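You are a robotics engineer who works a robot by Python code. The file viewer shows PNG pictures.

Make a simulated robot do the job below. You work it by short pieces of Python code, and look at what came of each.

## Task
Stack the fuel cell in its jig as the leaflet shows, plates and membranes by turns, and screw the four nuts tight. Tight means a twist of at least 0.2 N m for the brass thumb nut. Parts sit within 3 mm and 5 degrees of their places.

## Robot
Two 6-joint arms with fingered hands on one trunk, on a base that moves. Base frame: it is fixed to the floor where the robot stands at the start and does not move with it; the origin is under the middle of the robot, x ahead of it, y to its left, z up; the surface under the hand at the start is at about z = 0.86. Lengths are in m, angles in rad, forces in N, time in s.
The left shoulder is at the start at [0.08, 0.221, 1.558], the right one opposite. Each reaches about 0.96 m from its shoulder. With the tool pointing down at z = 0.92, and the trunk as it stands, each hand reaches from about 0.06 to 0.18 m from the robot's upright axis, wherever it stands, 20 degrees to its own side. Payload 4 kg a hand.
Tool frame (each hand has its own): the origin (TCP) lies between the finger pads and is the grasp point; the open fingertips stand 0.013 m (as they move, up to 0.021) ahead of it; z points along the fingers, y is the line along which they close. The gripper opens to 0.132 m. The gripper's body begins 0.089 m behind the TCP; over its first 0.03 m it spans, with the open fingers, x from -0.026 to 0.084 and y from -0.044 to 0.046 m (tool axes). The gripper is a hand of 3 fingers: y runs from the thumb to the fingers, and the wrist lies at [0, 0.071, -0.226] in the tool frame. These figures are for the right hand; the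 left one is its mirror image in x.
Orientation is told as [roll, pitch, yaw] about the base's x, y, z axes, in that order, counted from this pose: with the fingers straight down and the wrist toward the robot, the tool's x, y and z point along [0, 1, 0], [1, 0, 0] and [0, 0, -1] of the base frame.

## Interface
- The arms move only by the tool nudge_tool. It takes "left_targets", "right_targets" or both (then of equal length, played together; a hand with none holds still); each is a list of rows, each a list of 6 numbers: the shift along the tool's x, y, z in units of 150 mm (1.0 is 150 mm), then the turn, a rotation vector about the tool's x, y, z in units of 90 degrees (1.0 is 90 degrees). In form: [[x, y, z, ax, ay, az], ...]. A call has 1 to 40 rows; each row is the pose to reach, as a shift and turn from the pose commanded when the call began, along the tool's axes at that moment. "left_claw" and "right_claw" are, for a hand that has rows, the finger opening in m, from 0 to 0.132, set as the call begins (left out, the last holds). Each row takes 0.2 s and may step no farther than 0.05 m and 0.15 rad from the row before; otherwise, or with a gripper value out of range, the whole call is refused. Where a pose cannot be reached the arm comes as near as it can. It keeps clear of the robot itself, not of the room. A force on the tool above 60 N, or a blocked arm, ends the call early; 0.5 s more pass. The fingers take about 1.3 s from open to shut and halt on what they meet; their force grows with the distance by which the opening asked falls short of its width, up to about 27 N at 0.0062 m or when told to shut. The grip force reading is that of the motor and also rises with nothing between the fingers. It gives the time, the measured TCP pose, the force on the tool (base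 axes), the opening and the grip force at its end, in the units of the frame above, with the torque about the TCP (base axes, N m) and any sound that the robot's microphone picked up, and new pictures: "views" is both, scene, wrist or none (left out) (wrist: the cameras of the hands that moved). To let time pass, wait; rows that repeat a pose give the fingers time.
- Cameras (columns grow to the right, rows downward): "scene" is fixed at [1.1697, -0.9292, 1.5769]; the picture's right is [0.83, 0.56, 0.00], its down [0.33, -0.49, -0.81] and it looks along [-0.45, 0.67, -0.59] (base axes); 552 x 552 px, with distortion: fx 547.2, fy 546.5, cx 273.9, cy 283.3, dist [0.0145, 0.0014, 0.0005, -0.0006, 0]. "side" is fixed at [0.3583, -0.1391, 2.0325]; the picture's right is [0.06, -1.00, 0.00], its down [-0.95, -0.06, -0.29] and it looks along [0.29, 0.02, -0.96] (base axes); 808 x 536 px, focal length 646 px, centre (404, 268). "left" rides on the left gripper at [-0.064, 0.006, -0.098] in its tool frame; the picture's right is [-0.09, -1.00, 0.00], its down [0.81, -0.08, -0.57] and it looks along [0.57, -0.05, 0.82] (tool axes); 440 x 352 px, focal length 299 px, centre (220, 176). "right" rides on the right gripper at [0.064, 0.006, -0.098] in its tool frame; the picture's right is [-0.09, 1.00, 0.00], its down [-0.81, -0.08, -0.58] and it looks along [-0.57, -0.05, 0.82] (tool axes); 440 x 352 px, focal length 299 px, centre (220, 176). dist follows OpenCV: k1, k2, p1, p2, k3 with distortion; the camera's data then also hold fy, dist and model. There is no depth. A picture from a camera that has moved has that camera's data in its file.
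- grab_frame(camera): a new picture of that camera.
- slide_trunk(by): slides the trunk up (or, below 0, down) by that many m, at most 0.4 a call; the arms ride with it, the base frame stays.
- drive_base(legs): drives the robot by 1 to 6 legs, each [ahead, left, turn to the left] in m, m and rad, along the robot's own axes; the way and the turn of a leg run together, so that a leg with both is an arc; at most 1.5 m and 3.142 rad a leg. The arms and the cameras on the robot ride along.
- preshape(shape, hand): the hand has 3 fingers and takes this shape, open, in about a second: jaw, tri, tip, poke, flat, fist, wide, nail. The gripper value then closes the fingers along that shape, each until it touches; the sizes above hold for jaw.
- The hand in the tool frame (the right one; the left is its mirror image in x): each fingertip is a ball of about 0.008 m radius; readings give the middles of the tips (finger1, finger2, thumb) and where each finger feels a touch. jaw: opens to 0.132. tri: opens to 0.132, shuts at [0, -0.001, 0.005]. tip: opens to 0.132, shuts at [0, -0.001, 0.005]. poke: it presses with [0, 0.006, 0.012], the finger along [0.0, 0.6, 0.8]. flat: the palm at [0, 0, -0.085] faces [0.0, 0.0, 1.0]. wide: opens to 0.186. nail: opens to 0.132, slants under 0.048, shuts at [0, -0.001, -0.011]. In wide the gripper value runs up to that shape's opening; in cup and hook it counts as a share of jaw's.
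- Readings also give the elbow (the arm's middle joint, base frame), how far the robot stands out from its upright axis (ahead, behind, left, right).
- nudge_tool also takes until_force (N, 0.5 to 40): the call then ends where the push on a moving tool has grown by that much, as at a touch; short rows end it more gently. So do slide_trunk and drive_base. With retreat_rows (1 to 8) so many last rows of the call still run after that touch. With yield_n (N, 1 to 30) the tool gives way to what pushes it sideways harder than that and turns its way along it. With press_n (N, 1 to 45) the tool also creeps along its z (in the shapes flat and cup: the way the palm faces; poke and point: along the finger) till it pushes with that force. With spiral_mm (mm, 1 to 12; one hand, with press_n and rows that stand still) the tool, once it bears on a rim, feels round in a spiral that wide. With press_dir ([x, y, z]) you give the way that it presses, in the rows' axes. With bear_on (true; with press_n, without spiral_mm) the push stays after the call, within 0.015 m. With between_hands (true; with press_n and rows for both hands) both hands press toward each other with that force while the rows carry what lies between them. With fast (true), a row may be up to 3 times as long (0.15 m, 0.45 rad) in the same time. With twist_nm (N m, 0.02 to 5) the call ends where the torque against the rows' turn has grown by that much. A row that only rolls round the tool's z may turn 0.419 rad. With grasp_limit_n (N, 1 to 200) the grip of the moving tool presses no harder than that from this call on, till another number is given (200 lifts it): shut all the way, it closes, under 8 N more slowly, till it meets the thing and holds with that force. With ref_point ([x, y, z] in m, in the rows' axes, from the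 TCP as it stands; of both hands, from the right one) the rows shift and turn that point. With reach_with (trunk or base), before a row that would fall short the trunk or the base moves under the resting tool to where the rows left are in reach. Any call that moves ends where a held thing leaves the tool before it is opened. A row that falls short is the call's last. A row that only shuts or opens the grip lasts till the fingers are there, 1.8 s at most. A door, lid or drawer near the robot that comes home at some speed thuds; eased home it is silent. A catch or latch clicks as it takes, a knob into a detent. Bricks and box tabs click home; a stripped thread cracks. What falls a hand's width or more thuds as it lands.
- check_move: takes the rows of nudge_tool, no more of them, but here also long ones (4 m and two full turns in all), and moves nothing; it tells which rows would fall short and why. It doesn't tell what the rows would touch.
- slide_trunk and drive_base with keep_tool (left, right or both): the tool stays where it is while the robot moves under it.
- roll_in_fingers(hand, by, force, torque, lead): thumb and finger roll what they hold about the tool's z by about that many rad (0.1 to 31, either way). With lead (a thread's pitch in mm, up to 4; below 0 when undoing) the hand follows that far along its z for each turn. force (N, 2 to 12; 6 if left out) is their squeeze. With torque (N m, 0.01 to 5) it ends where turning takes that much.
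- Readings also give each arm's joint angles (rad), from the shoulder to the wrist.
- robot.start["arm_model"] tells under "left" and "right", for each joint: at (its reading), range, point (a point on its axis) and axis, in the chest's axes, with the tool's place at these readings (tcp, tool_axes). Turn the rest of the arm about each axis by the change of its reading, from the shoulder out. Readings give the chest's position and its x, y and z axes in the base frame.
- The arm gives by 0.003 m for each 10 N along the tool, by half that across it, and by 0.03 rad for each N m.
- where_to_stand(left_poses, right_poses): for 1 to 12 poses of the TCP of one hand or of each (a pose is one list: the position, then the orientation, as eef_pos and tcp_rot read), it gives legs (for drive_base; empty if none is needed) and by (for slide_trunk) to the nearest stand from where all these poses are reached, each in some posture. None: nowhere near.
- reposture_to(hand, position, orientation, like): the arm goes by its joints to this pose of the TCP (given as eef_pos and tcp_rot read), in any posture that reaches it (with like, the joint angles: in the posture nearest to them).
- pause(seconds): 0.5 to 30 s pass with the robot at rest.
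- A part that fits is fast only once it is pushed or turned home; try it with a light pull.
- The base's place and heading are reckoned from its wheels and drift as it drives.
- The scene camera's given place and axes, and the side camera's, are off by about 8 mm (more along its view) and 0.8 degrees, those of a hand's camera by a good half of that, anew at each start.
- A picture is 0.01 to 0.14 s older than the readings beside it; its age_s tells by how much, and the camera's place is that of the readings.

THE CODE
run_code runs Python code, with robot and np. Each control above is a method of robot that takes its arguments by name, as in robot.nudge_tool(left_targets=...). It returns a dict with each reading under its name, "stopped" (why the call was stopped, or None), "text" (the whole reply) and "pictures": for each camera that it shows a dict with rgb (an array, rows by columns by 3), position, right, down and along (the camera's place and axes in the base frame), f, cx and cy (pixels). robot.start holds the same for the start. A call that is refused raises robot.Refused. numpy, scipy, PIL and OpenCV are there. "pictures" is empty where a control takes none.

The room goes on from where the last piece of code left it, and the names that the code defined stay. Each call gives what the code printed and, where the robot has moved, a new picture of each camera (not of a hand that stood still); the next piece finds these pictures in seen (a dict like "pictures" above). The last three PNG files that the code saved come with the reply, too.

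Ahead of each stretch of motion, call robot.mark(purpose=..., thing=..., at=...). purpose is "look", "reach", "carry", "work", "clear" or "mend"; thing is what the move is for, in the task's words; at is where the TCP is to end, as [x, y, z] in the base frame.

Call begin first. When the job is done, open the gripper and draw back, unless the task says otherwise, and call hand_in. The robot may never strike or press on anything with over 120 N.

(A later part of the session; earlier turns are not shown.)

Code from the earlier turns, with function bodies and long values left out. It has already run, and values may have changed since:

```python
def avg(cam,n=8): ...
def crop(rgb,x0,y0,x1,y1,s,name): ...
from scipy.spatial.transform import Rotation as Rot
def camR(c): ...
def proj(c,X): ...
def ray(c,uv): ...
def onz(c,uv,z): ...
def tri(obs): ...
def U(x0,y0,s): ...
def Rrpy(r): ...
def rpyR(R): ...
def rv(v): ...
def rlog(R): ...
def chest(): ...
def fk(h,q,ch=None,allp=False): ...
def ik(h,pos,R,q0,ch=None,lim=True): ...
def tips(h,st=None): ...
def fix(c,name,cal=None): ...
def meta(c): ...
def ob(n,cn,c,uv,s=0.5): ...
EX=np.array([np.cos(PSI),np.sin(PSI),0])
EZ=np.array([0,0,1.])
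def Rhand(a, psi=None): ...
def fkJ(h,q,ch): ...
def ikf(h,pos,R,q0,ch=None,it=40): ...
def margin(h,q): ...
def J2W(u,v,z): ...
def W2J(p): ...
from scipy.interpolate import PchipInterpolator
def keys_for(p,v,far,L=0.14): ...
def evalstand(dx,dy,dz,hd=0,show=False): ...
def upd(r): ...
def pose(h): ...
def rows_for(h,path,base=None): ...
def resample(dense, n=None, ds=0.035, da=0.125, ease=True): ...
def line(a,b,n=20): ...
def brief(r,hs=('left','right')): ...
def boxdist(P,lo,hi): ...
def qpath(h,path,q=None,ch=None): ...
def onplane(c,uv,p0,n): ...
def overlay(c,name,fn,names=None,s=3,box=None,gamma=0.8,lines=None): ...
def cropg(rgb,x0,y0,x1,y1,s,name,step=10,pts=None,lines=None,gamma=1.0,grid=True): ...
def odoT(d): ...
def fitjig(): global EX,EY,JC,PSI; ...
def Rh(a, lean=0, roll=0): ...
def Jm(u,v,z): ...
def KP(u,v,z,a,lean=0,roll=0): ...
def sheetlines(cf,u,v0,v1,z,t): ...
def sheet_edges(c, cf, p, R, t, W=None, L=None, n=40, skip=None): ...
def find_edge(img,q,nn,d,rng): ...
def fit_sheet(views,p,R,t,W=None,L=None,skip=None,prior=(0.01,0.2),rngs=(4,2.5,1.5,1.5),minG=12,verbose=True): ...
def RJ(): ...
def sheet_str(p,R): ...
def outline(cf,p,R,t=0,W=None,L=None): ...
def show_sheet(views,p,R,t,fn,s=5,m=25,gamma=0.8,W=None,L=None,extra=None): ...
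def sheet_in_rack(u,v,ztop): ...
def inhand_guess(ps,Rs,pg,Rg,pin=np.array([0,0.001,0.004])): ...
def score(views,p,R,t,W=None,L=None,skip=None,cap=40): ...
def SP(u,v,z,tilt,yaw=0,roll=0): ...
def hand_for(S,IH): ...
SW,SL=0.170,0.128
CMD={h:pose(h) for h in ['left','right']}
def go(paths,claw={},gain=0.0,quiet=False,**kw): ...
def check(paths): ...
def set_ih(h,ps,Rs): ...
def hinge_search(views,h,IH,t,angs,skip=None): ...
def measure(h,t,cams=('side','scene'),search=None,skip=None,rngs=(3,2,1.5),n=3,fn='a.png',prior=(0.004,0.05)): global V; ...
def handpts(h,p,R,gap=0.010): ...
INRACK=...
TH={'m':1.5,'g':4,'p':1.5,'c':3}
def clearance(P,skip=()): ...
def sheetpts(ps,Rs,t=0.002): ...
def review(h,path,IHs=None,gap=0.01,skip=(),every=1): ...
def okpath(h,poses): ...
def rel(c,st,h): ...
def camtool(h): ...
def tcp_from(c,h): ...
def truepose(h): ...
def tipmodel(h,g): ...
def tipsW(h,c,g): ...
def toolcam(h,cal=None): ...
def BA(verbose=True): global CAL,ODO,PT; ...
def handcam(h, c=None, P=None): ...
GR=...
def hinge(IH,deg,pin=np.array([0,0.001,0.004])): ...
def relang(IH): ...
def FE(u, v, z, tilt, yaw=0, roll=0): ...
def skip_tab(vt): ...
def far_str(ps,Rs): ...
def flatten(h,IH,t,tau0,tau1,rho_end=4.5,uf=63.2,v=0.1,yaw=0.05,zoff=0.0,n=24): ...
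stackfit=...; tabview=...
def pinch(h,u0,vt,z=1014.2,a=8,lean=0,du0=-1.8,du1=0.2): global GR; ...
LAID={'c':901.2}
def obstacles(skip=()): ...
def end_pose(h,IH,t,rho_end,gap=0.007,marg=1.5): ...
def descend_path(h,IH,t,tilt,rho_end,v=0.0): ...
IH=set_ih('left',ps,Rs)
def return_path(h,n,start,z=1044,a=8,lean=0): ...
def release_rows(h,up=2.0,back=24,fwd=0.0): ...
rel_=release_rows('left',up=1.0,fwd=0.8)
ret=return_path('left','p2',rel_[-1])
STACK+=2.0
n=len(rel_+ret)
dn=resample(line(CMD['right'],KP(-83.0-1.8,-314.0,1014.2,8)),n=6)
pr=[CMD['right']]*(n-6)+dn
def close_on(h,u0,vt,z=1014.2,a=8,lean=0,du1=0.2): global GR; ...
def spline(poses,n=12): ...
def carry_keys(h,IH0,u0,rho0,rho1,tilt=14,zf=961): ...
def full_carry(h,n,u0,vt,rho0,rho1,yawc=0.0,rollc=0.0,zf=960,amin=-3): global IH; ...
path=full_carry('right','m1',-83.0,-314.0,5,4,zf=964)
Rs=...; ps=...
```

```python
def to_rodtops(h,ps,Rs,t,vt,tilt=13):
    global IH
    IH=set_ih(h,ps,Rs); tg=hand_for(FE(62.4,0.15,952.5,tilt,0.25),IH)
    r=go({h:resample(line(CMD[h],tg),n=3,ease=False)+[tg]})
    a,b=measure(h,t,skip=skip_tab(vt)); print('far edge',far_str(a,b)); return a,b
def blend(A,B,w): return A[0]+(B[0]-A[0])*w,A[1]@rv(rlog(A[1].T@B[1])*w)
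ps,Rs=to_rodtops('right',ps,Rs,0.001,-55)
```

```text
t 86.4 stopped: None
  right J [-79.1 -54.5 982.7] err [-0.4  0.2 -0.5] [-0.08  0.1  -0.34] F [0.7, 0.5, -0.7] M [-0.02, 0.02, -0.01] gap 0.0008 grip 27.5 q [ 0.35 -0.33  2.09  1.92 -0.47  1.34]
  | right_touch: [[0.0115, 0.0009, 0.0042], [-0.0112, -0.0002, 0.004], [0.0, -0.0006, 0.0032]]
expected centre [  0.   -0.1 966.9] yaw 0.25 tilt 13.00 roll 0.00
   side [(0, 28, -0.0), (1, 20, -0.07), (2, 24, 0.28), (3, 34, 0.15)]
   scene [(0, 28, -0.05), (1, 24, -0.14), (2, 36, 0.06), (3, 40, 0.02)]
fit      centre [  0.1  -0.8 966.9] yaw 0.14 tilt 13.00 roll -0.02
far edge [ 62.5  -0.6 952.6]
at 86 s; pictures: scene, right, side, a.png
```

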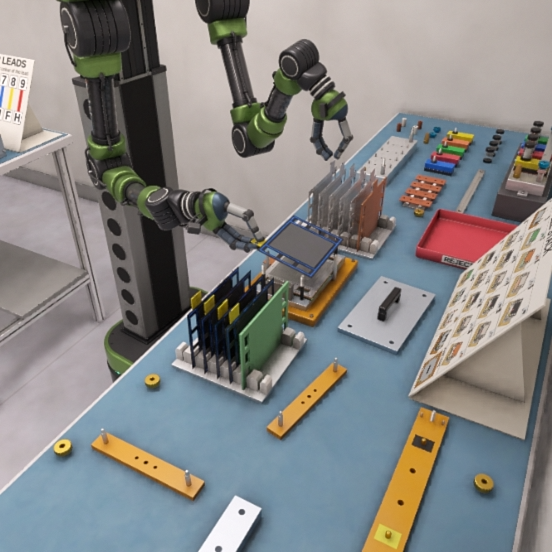

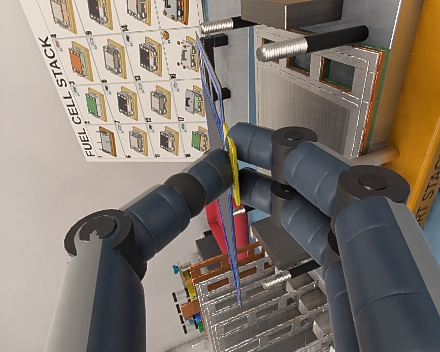

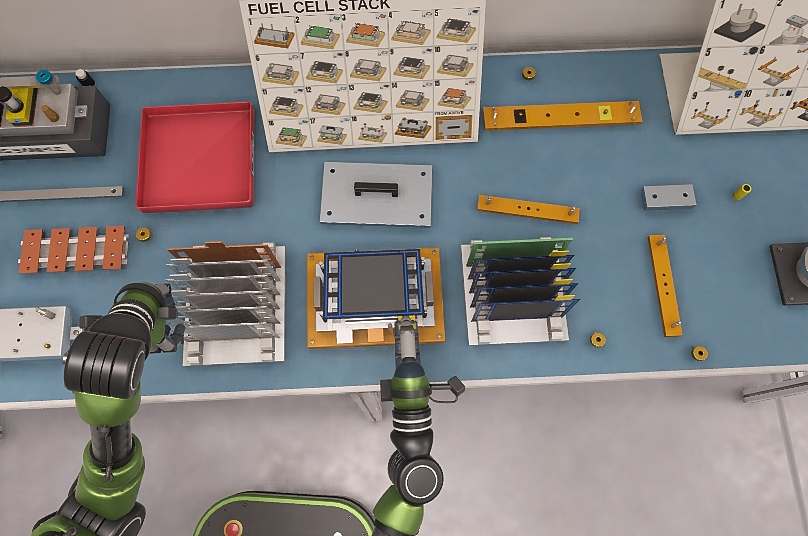

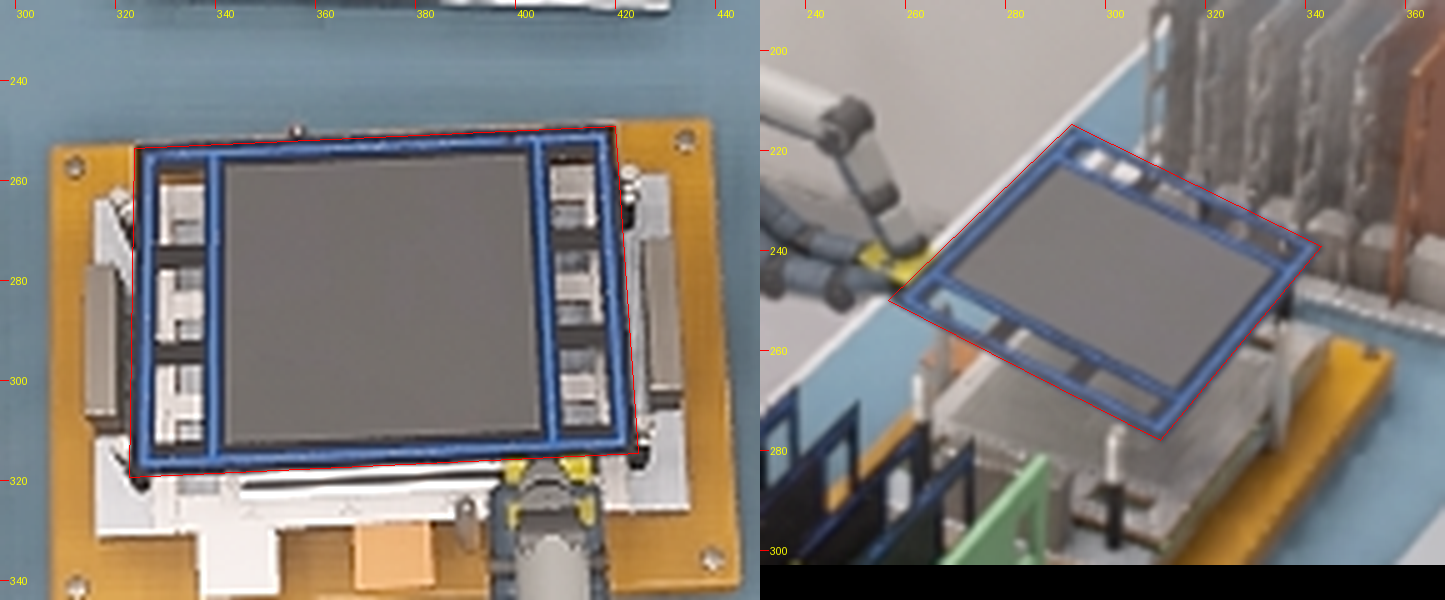

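```python
def end_pose(h,IH,t,rho_end,gap=0.007,marg=1.5):
    IHe=hinge(IH,rho_end-relang(IH))
    for tau in np.arange(5,20,0.25):
        P=hand_for(FE(63.7,0,STACK+t/2,tau,0.25),IHe); c=clearance(handpts(h,*P,gap),skip=('pinN',))
        if c[0]>=marg: return tau,P,c
def descend_path(h,IH,t,tilt,rho_end,v=0.25):
    tau,P,c=end_pose(h,IH,t,rho_end); r0=relang(IH); z0=W2J((lambda p,R:p+R@IH[0]+(R@IH[1])[:,0]*SL/2)(*CMD[h]))[2]*1000
    tilt2=max(tilt,tau)
    D=[CMD[h],hand_for(FE(62.5,v,z0-1.5,tilt,0.25),IH),hand_for(FE(62.5,v,925,tilt2,0.25),IH),hand_for(FE(63.0,v,STACK+t/2+0.5,tilt2,0.25),IH)]
    rows=[D[1]]+resample(line(D[1],D[2]),n=3,ease=False)+resample(line(D[2],D[3]),n=2,ease=False)
    for s in (0.34,0.67,1.0): rows.append(hand_for(FE(63.0+0.7*s,v,STACK+t/2,tilt2+(tau-tilt2)*s,0.25),hinge(IH,(rho_end-r0)*s)))
    print('end tilt',tau,'TCP',(W2J(P[0])*1000).round(1),c); return rows,tau
def lower(h,ps,Rs,t,vt,rho_end,w=0.6,tilt=13):
    global IH
    IH=blend(IH,set_ih(h,ps,Rs),w)
    path,tau=descend_path(h,IH,t*1000,tilt,rho_end)
    if not check({h:path}): return False
    r=go({h:path},until_force=4); IH=hinge(IH,rho_end-relang(IH))
    a,b=measure(h,t,skip=skip_tab(vt),search=np.arange(-3,12,1),prior=(0.004,0.08)); print('far edge',far_str(a,b))
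    z=W2J(a+b[:,0]*SL/2)[2]*1000; roll=Rot.from_matrix(RJ().T@b).as_euler('ZYX',degrees=True)[2]
    return (not r['stopped']) and z<STACK+7 and abs(roll)<4
ok=lower('right',ps,Rs,0.001,-55,14); print(ok)
```

```text
end tilt 5.0 TCP [-80.  -54.5 914.7] (6.1, 'jig')
every row is in reach
t 90.5 stopped: None
  right J [-79.4 -54.4 913. ] err [ 0.7 -0.1 -1.7] [ 0.08  0.01 -0.38] F [-0.1, -0.6, -0.2] M [-0.02, -0.08, -0.02] gap 0.0008 grip 27.2 q [ 0.35 -0.33  1.86  2.32 -0.61  0.91]
  | right_touch: [[0.0106, 0.001, 0.003], [-0.0108, 0.0005, 0.0033], [-0.0001, -0.0009, 0.0039]]
expected centre [ -0.1  -0.  909.3] yaw 0.25 tilt 5.00 roll 0.00
hinge angle 1
   side [(0, 27, 0.04), (1, 39, -0.02), (2, 36, 0.11), (3, 37, 0.32)]
   scene [(0, 28, -0.01), (1, 32, 0.22), (2, 31, 0.09), (3, 29, -0.11)]
fit      centre [  0.4  -0.  910.4] yaw -0.23 tilt 3.04 roll -0.98
far edge [ 64.3  -0.3 907. ]
True
at 91 s; pictures: scene, right, side, a.png
```

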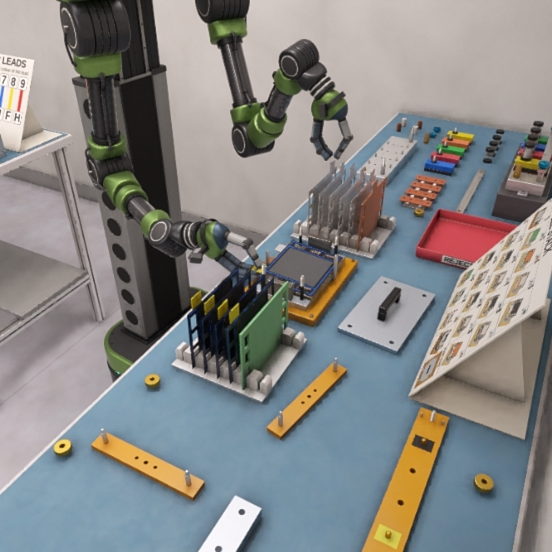

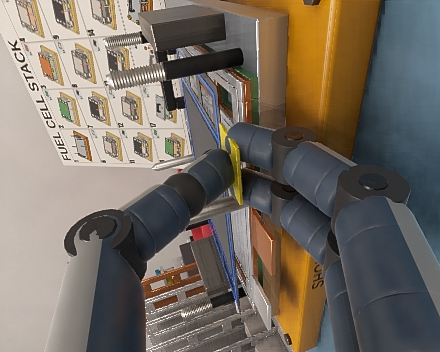

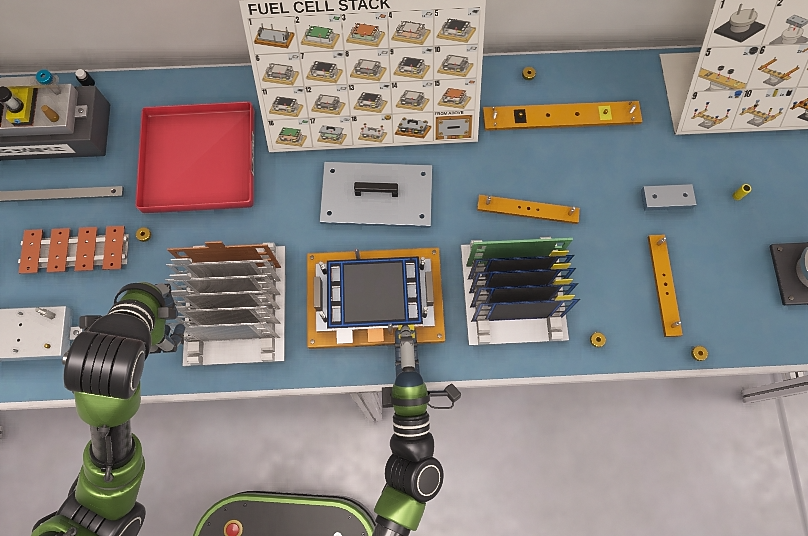

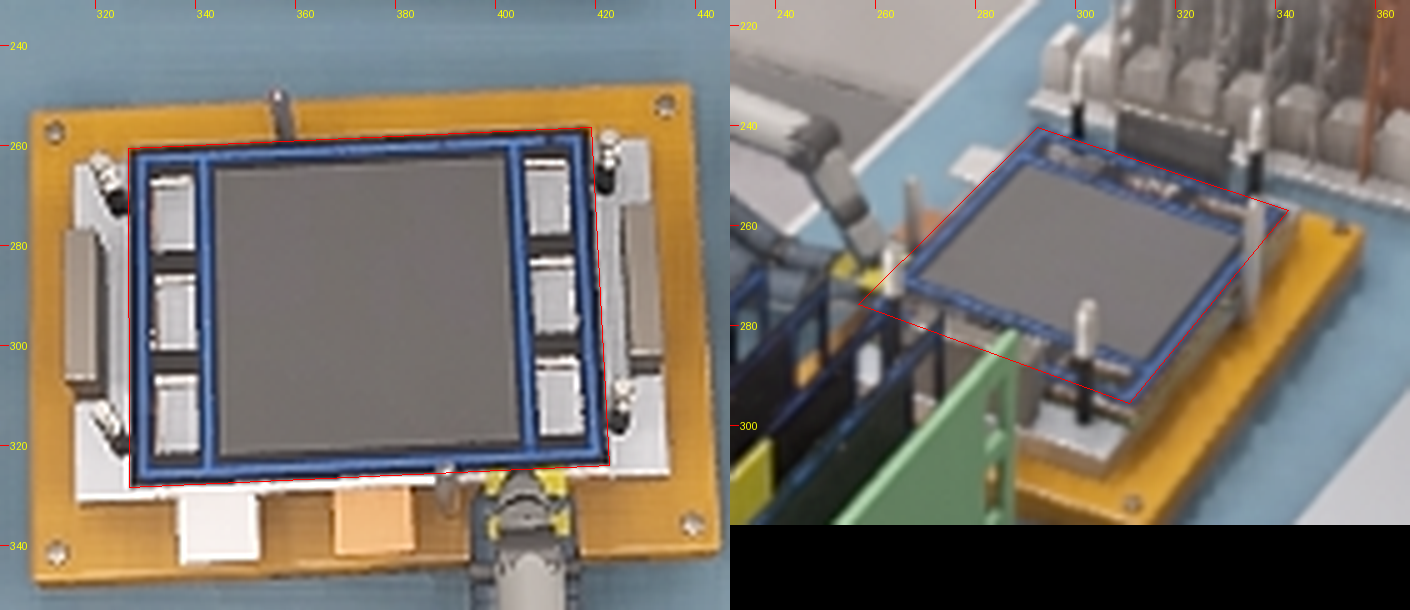

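```python
def release_and_next(h,kind,t,nxt,other=None,thing='',a=8,z=1044,lean=0,claw=0.008):
    global STACK
    rel_=release_rows(h,up=0.5,fwd=0.3,back=23); ret=return_path(h,nxt,rel_[-1],a=a,z=z,lean=lean); P={h:rel_+ret}
    STACK+=t
    if kind in 'mpc': LAID[kind]=STACK
    if other:
        o,tg=other; dn=resample(line(CMD[o],tg),n=6); P[o]=[CMD[o]]*(len(P[h])-6)+dn
    print('min clearance',min(clearance(handpts(h,*x,claw)) for x in ret))
    if not check(P):
        STACK-=t; return False
    robot.mark(purpose="clear",thing=thing,at=list(map(float,ret[-1][0])))
    r=go(P,claw={h:claw}); stackfit(t/1000,{'m':-55,'p':55,'c':0,'g':None}[kind]); tabview(h,nxt,'b.png'); return True
release_and_next('right','m',2.0,'m2',('left',KP(-67.1-1.8,314.8,1014.2,8)),"first membrane; left hand reaches the second plate's tab")
```

```text
min clearance (9.6, 'laidtab_m')
every row is in reach
t 95.7 stopped: None
  right J [ -53.3 -314.3 1043.8] err [-1.  -0.2 -0.2] [ 0.11  0.21 -0.03] F [-0.4, 0.3, 0.3] M [0.05, -0.01, 0.0] gap 0.0089 grip 0.0 q [ 0.65  0.65  1.65  0.54 -1.61  2.6 ]
  left J [ -68.   313.7 1012.8] err [ 0.9 -1.1 -1.4] [ 0.    0.27 -0.05] F [-0.1, 0.2, 1.1] M [-0.01, 0.02, 0.0] gap 0.0085 grip 0.1 q [-0.4   0.25  2.21 -0.37 -1.69 -2.83]
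   side [(0, 26, 0.03), (1, 38, -0.05), (2, 35, 0.04), (3, 38, 0.11)]
   scene [(0, 25, -0.1), (1, 34, 0.03), (2, 19, 0.46), (3, 13, 0.07)]
laid centre [ -0.1   0.3 905.2] yaw 0.02 tilt -0.15 roll -0.91
at 96 s; pictures: scene, right, left, side, a.png, b.png
```

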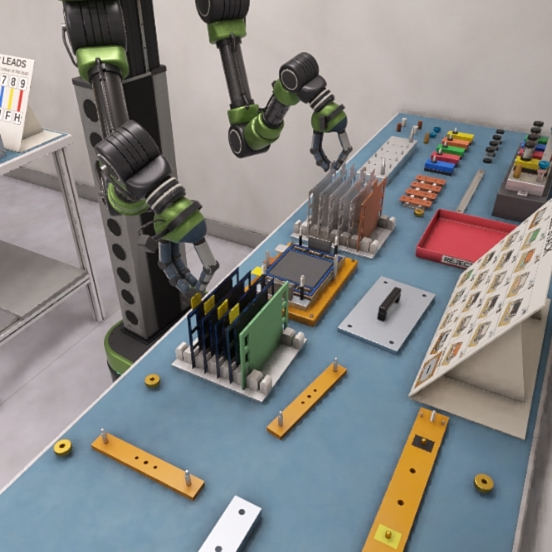

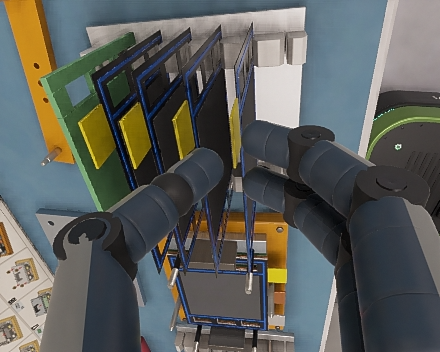

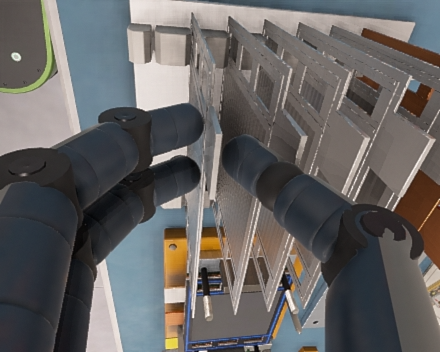

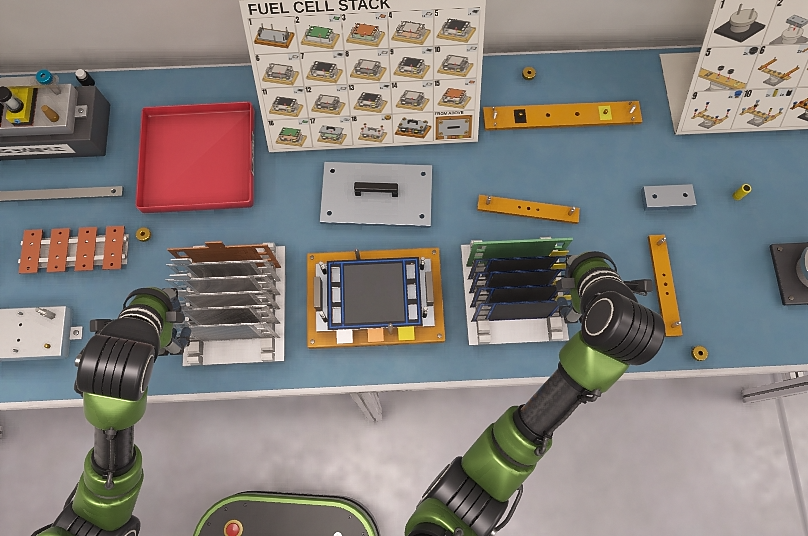

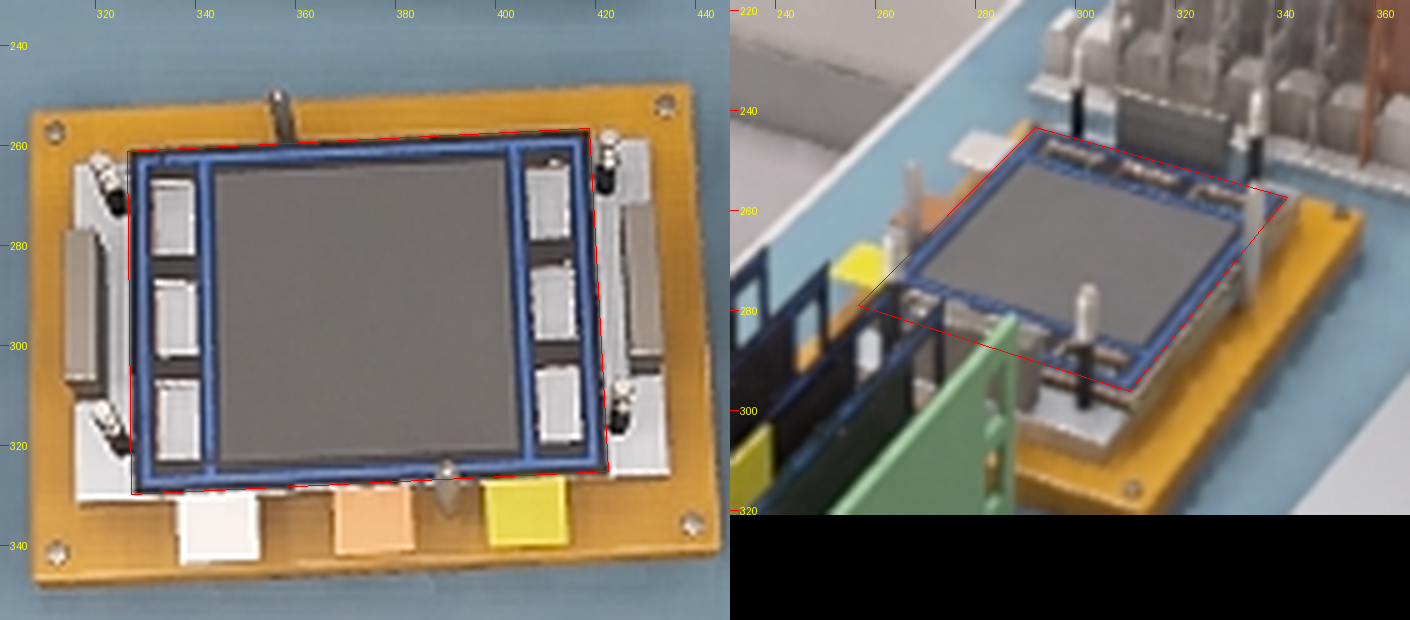

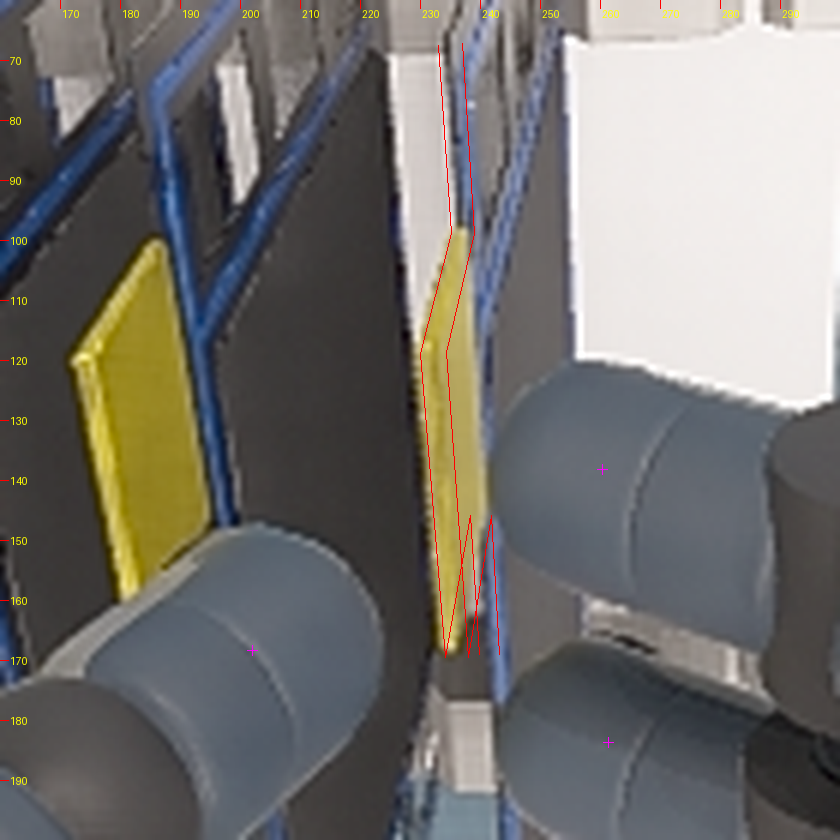

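```python
def fetch(h,n,u0,vt,thing):
    k=n[0]; s=1 if h=='left' else -1
    robot.mark(purpose="reach",thing=thing+"'s tab",at=list(map(float,Jm(u0,vt,1014))))
    if not close_on(h,u0,vt): print('GRIP NOT OK'); return None
    path=full_carry(h,n,u0,vt,3,0.7,2.6,1.7,zf=960) if k=='p' else full_carry(h,n,u0,vt,7.5,8,-0.5,0,zf=958,amin=-5)
    cl=[clearance(sheetpts(p+R@IH[0],R@IH[1])) for p,R in path[3:]]; print('sheet clearance',min(cl))
    if min(cl)[0]<6 or not check({h:path}): review(h,path,IH,gap=0.001); return None
    robot.mark(purpose="carry",thing=thing,at=list(map(float,Jm(-81,s*55,STACK+22))))
    r=go({h:path+[path[-1]]})
    if r['stopped']: return None
    a,b=measure(h,0.002 if k=='p' else 0.001,search=np.arange(-6,6.1,0.5),skip=skip_tab(s*55),rngs=(4,3,2,1.5)); print('far edge',far_str(a,b),'rel',relang(set_ih(h,a,b))); return a,b
res=fetch('left','p2',-67.1,314.8,"second steel plate")
```

```text
t 96.8 stopped: None
  left J [ -66.3  314.2 1014.2] err [ 0.6 -0.6  0. ] [ 0.    0.32 -0.05] F [-0.4, -0.5, -0.2] M [-0.02, 0.1, -0.03] gap 0.001 grip 27.0 q [-0.4   0.26  2.21 -0.37 -1.69 -2.83]
  | left_touch: [[-0.0115, 0.0012, 0.0056], [0.0116, 0.001, 0.0058], [-0.0004, -0.0025, 0.0018]]
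sheet clearance (8.8, 'rod4590')
every row is in reach
t 101.5 stopped: None
  left J [-77.6  53.  991.3] err [ 0.8 -1.6 -2.1] [-0.01  0.28  0.  ] F [-0.4, -0.1, -0.9] M [0.02, 0.01, 0.0] gap 0.0012 grip 26.7 q [-1.06  0.24  1.42 -2.03 -1.16 -1.42]
  | left_touch: [[-0.0109, 0.0008, 0.0041], [0.0124, 0.0012, 0.0047], [0.0001, -0.0018, 0.0038]]
expected centre [ -0.4  -0.3 974.4] yaw 0.25 tilt 13.00 roll -0.00
hinge angle 4.0
   side [(0, 28, -0.38), (1, 40, -0.07), (2, 34, 0.04), (3, 40, -0.01)]
   scene [(0, 24, -0.11), (1, 25, -0.63), (2, 38, -0.03), (3, 40, 0.05)]
fit      centre [  0.7   0.6 978.4] yaw 0.34 tilt 10.72 roll -0.93
far edge [ 63.6   1.  966.5] rel 2.988401136034481
at 102 s; pictures: scene, left, side, a.png
```

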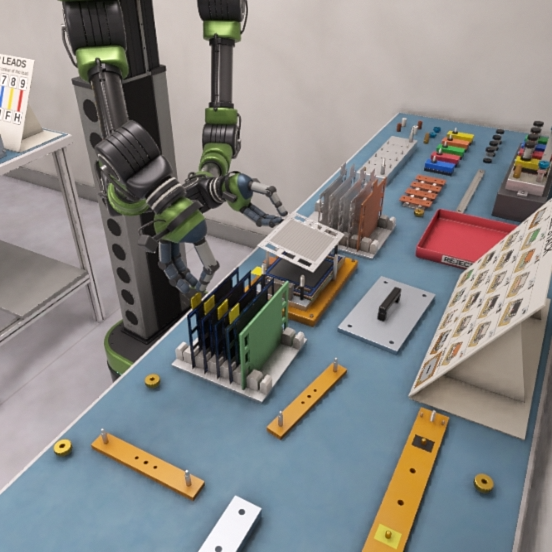

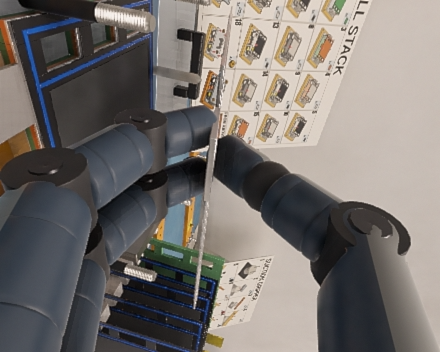

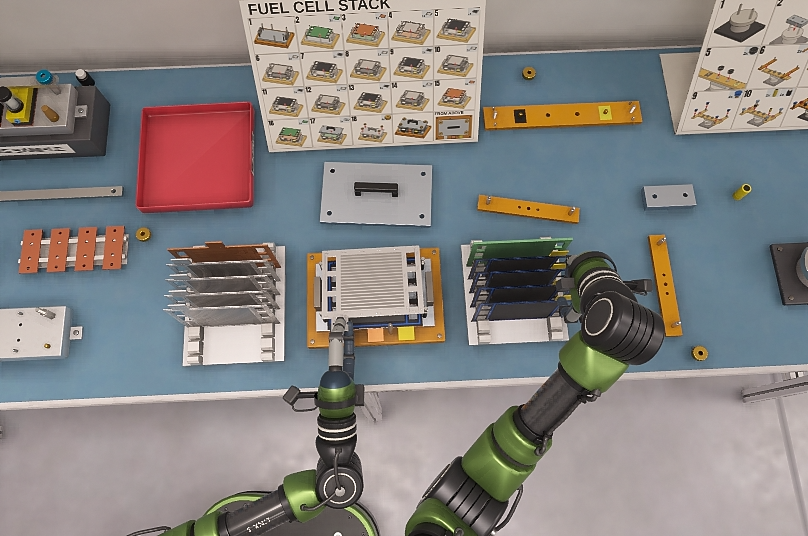

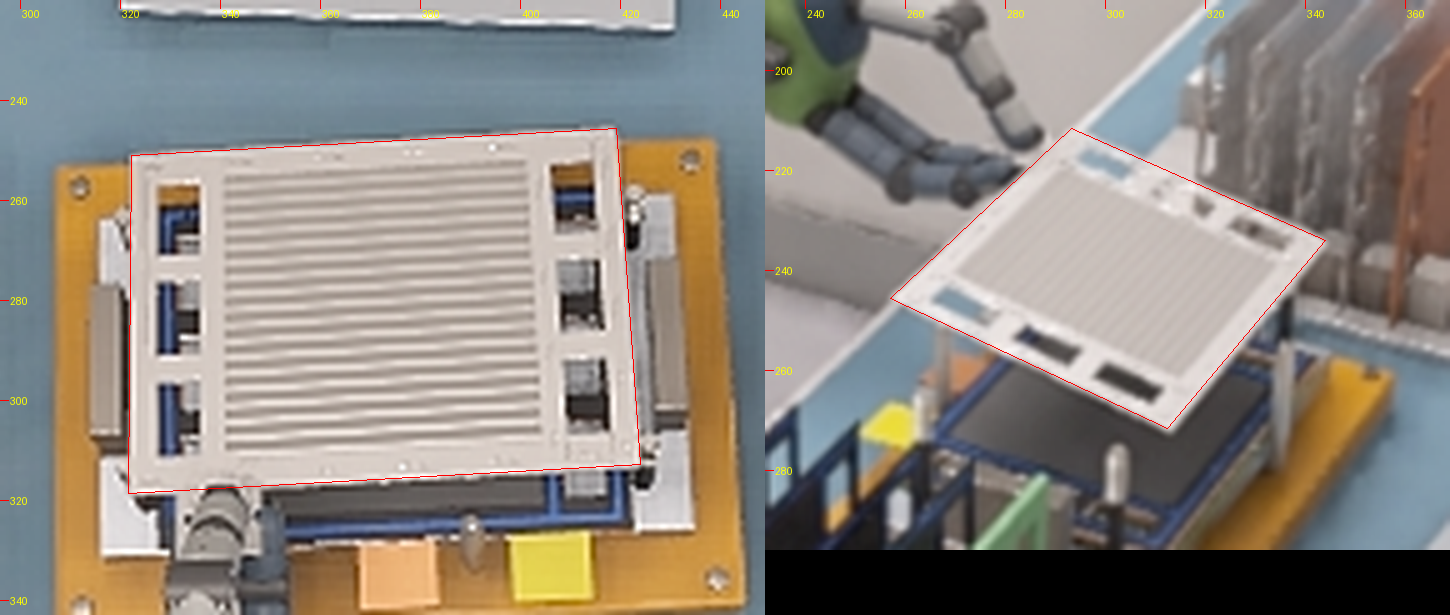

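```python
def put(h,res,k,rho_end=20):
    s=1 if h=='left' else -1; t={'p':0.002,'m':0.001}[k]
    a,b=to_rodtops(h,*res,t,s*55)
    c=W2J(a)*1000; yaw=Rot.from_matrix(RJ().T@b).as_euler('ZYX',degrees=True)[0]
    if abs(c[1])>1.8 or abs(c[0])>2.5 or abs(yaw-0.25)>0.9: print('OFF'); return False
    return lower(h,a,b,t,s*55,rho_end)
ok=put('left',res,'p',16); print(ok)
```

```text
t 103.1 stopped: None
  left J [-76.1  54.4 983.8] err [ 2.   0.4 -2.1] [0.26 0.1  0.16] F [-0.3, 0.5, -1.7] M [0.02, 0.08, 0.02] gap 0.0012 grip 26.6 q [-1.06  0.24  1.43 -1.99 -1.14 -1.46]
  | left_touch: [[-0.0113, 0.0009, 0.0039], [0.0125, 0.0011, 0.0052], [0.0001, -0.0016, 0.0027]]
expected centre [  0.   -0.1 966.9] yaw 0.25 tilt 13.00 roll 0.00
   side [(0, 27, -0.4), (1, 40, 0.07), (2, 35, -0.05), (3, 40, -0.15)]
   scene [(0, 23, 0.04), (1, 39, -0.39), (2, 36, -0.13), (3, 40, 0.1)]
fit      centre [  2.    1.2 966.6] yaw 0.32 tilt 12.75 roll 0.22
far edge [ 64.4   1.6 952.5]
end tilt 8.5 TCP [-79.7  53.1 929.4] (1.5, 'laidtab_p')
every row is in reach
t 106.6 stopped: None
  left J [-79.3  53.  928.6] err [ 0.4 -0.3 -0.8] [0.2  0.14 0.03] F [-0.4, 0.1, -0.6] M [0.04, -0.1, 0.01] gap 0.0006 grip 27.0 q [-1.06  0.24  1.37 -1.85 -1.14 -1.47]
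  | left_touch: [[-0.0114, 0.0006, 0.0026], [0.0119, 0.0004, 0.004], [0.0004, -0.0012, 0.0035]]
expected centre [  0.4  -0.  915.7] yaw 0.25 tilt 8.50 roll -0.00
hinge angle -1
   side [(0, 12, -0.77), (1, 40, -0.06), (2, 34, 0.03), (3, 40, 0.02)]
   scene [(0, 27, -0.09), (1, 37, -0.15), (2, 39, 0.0), (3, 25, 0.08)]
fit      centre [  0.1   0.5 916.9] yaw -0.07 tilt 8.93 roll -0.29
far edge [ 63.3   0.4 906.9]
True
at 107 s; pictures: scene, left, side, a.png
```

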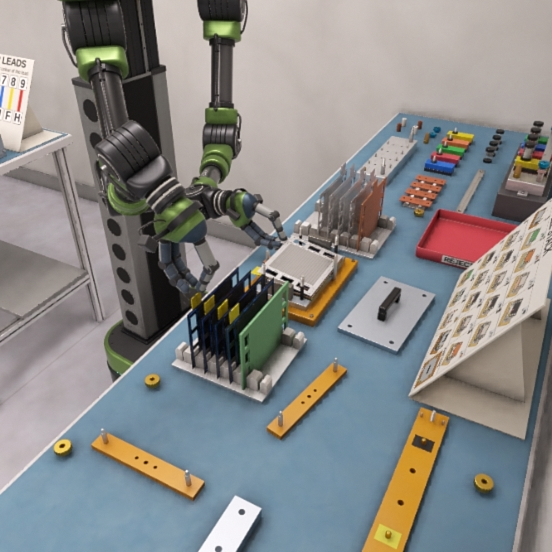

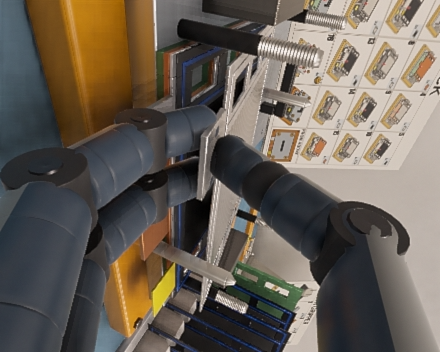

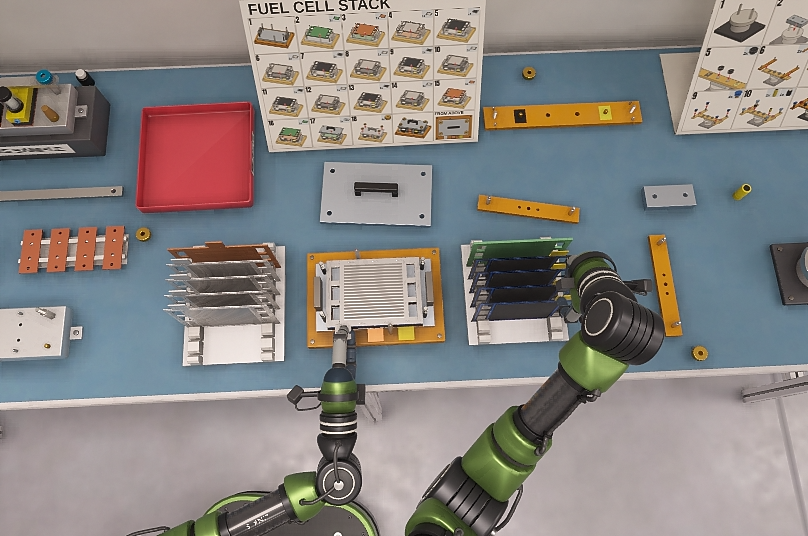

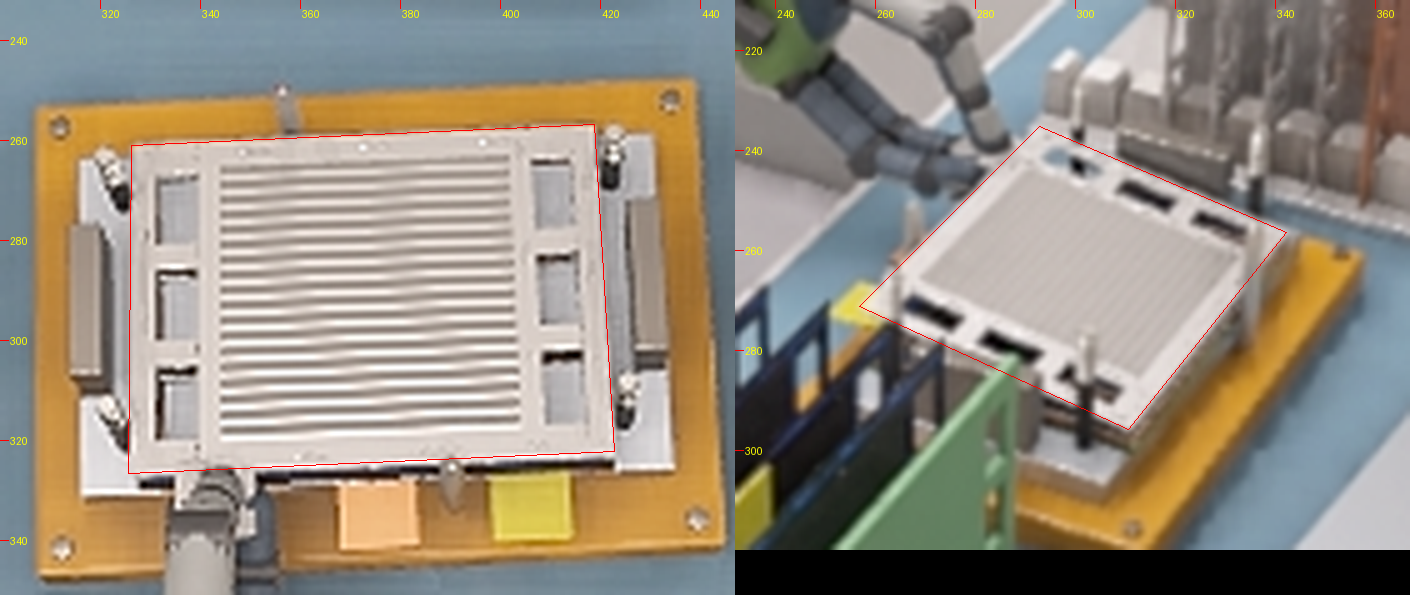

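```python
def release_rows(h,up=0.5,back=23,fwd=0.3):
    p,R=CMD[h]; o=[(p+EX*fwd/1000+EZ*up/1000,R),(p+EX*(fwd-1)/1000+EZ*up/1000,R)]; last=up
    for du in (-5,-10,-14,-18):
        dz=last
        while dz-0.5>=max(-9,last-4) and W2J(p)[2]*1000+dz-0.5>STACK+9 and clearance(handpts(h,p+EX*du/1000+EZ*(dz-0.5)/1000,R,0.008),skip=('pinN',))[0]>=2.0: dz-=0.5
        last=dz; o.append((p+EX*du/1000+EZ*dz/1000,R))
    o.append((p-EX*back/1000+EZ*(last+3)/1000,R)); print('release',[(W2J(x[0])*1000).round(1)[[0,2]].tolist() for x in o])
    return o
release_and_next('left','p',2.0,'p3',('right',KP(-50.0-1.8,-314.2,1014.2,8)),"second steel plate; right hand reaches the second membrane's tab")
```

```text
release [[-79.4, 929.9], [-80.4, 929.9], [-84.7, 928.4], [-89.7, 926.4], [-93.7, 925.4], [-97.7, 921.4], [-102.7, 924.4]]
min clearance (11.3, 'p3tab')
every row is in reach
t 111.6 stopped: None
  left J [ -43.9  313.8 1045.1] err [-0.8 -0.3  1.1] [ 0.06  0.09 -0.04] F [-0.4, 0.4, 0.1] M [0.01, 0.0, 0.0] gap 0.0091 grip 0.0 q [-0.37  0.36  2.17 -0.35 -1.74 -2.87]
  right J [ -51.8 -315.4 1014.8] err [-0.  -1.2  0.6] [ 0.17  0.09 -0.14] F [-0.8, -1.1, -0.3] M [0.01, 0.0, 0.01] gap 0.0089 grip 0.1 q [ 0.65  0.6   1.62  0.54 -1.55  2.56]
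   side [(0, 15, -0.67), (1, 40, -0.02), (2, 40, 0.19), (3, 40, 0.15)]
   scene [(0, 22, -0.05), (1, 36, -0.17), (2, 40, -0.06), (3, 19, 0.32)]
laid centre [  1.1   0.4 907.1] yaw -0.16 tilt 0.49 roll -0.29
at 112 s; pictures: scene, right, left, side, a.png, b.png
```

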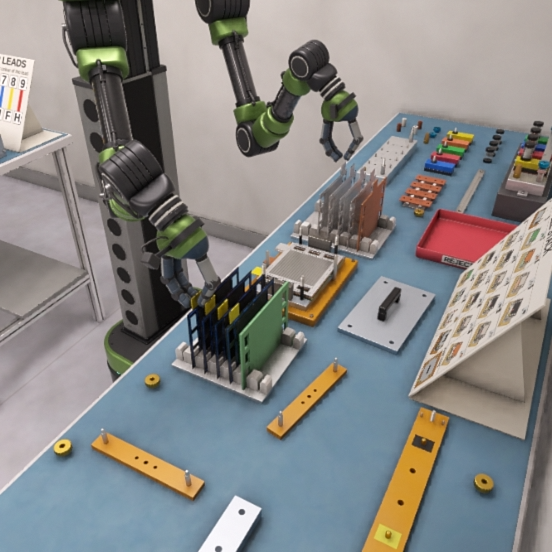

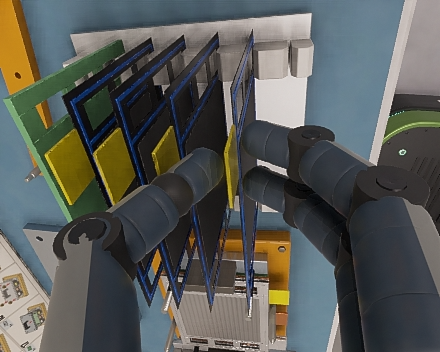

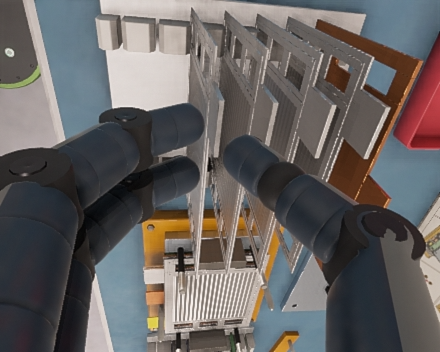

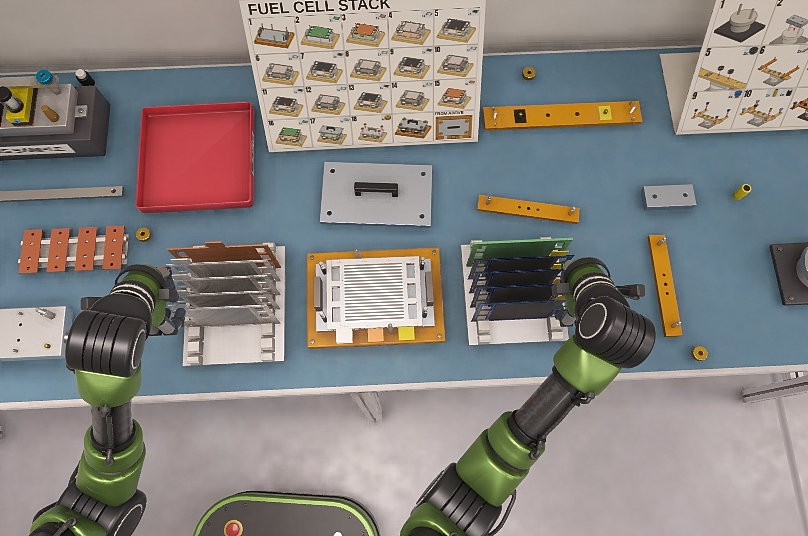

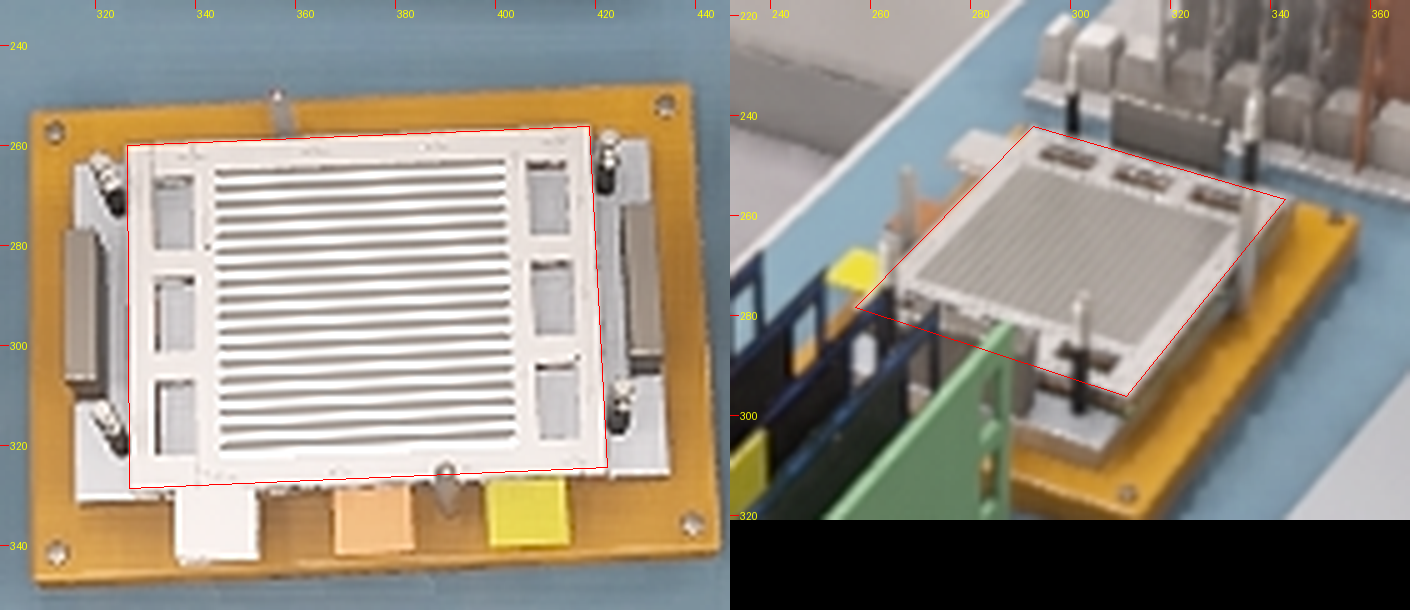

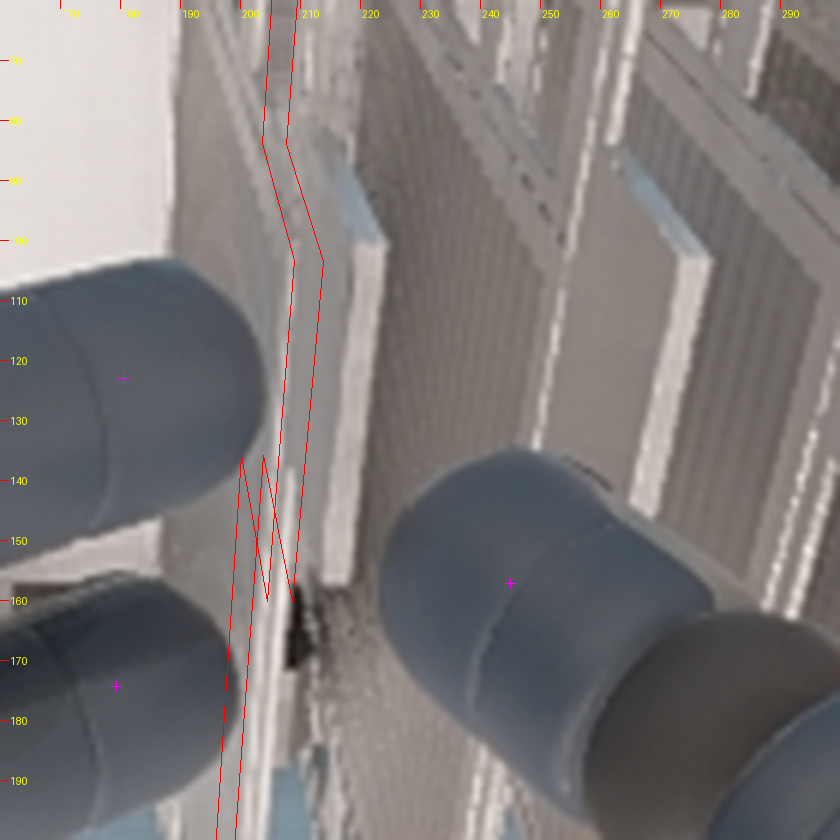

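```python
res=fetch('right','m2',-51.5,-314.2,"second membrane")
ok=res is not None and put('right',res,'m',18); print(ok)
```

```text
t 113.5 stopped: None
  right J [ -52.6 -314.3 1014.1] err [-1.3 -0.1 -0.1] [ 0.11  0.15 -0.03] F [-0.5, -0.6, -0.2] M [-0.03, 0.08, 0.0] gap 0.0007 grip 26.8 q [ 0.65  0.6   1.62  0.54 -1.55  2.57]
  | right_touch: [[0.0117, 0.0014, 0.0044], [-0.0116, 0.0004, 0.0046], [0.0, -0.0014, 0.0021]]
sheet clearance (6.1, 'rod-45-90')
every row is in reach
t 118.1 stopped: None
  right J [-78.  -54.5 991.8] err [-0.3  1.1 -0.1] [ 0.13 -0.16 -0.2 ] F [-0.2, -0.1, 0.2] M [-0.03, 0.02, 0.01] gap 0.0012 grip 27.3 q [ 0.35 -0.33  2.11  1.9  -0.47  1.38]
  | right_touch: [[0.0104, 0.0007, 0.0026], [-0.011, 0.0008, 0.0039], [0.0003, -0.0015, 0.0032]]
expected centre [ -0.4  -0.3 972.4] yaw 0.25 tilt 13.00 roll 0.00
hinge angle 1.0
   side [(0, 28, -0.11), (1, 23, 0.07), (2, 22, 0.17), (3, 37, 0.07)]
   scene [(0, 28, -0.1), (1, 24, -0.18), (2, 40, -0.01), (3, 40, 0.0)]
fit      centre [ -0.  -1. 975.] yaw -0.74 tilt 12.78 roll -0.21
far edge [ 62.4  -1.8 960.8] rel 8.217423001855082
t 119.8 stopped: None
  right J [-76.4 -55.3 984.2] err [0.2 0.8 0.3] [-0.09 -0.32 -0.16] F [-0.6, -0.7, 0.6] M [-0.01, 0.02, 0.02] gap 0.0008 grip 26.4 q [ 0.37 -0.32  2.09  1.92 -0.5   1.36]
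  | right_touch: [[0.012, 0.0005, 0.0033], [-0.0113, 0.0017, 0.0037], [0.0006, -0.0011, 0.003]]
expected centre [  0.   -0.1 966.9] yaw 0.25 tilt 13.00 roll -0.00
   side [(0, 28, -0.03), (1, 19, 0.03), (2, 31, 0.1), (3, 34, 0.14)]
   scene [(0, 28, -0.12), (1, 27, -0.13), (2, 37, 0.02), (3, 40, -0.0)]
fit      centre [  0.4  -0.3 966.4] yaw 0.47 tilt 13.74 roll 0.05
far edge [ 62.6   0.2 951.3]
end tilt 9.75 TCP [-76.9 -56.  931.4] (1.9, 'laidtab_m')
every row is in reach
t 122.8 stopped: None
  right J [-76.1 -55.1 932.8] err [0.7 0.6 1.4] [0.16 0.03 0.12] F [0.2, 0.1, 0.5] M [-0.01, -0.02, -0.02] gap 0.0008 grip 27.5 q [ 0.36 -0.32  2.01  1.8  -0.49  1.43]
  | right_touch: [[0.0114, 0.0012, 0.0025], [-0.0112, 0.0021, 0.0024], [0.0005, -0.0015, 0.0039]]
expected centre [  0.6  -0.  918.5] yaw 0.25 tilt 9.75 roll -0.00
hinge angle 0
   side [(0, 28, -0.1), (1, 36, -0.11), (2, 33, 0.05), (3, 36, 0.13)]
   scene [(0, 28, -0.11), (1, 34, -0.06), (2, 32, 0.02), (3, 18, 0.05)]
fit      centre [  1.3   0.3 919.6] yaw 0.16 tilt 9.53 roll -0.72
far edge [ 64.4   0.4 909. ]
True
at 123 s; pictures: scene, right, side, a.png
```

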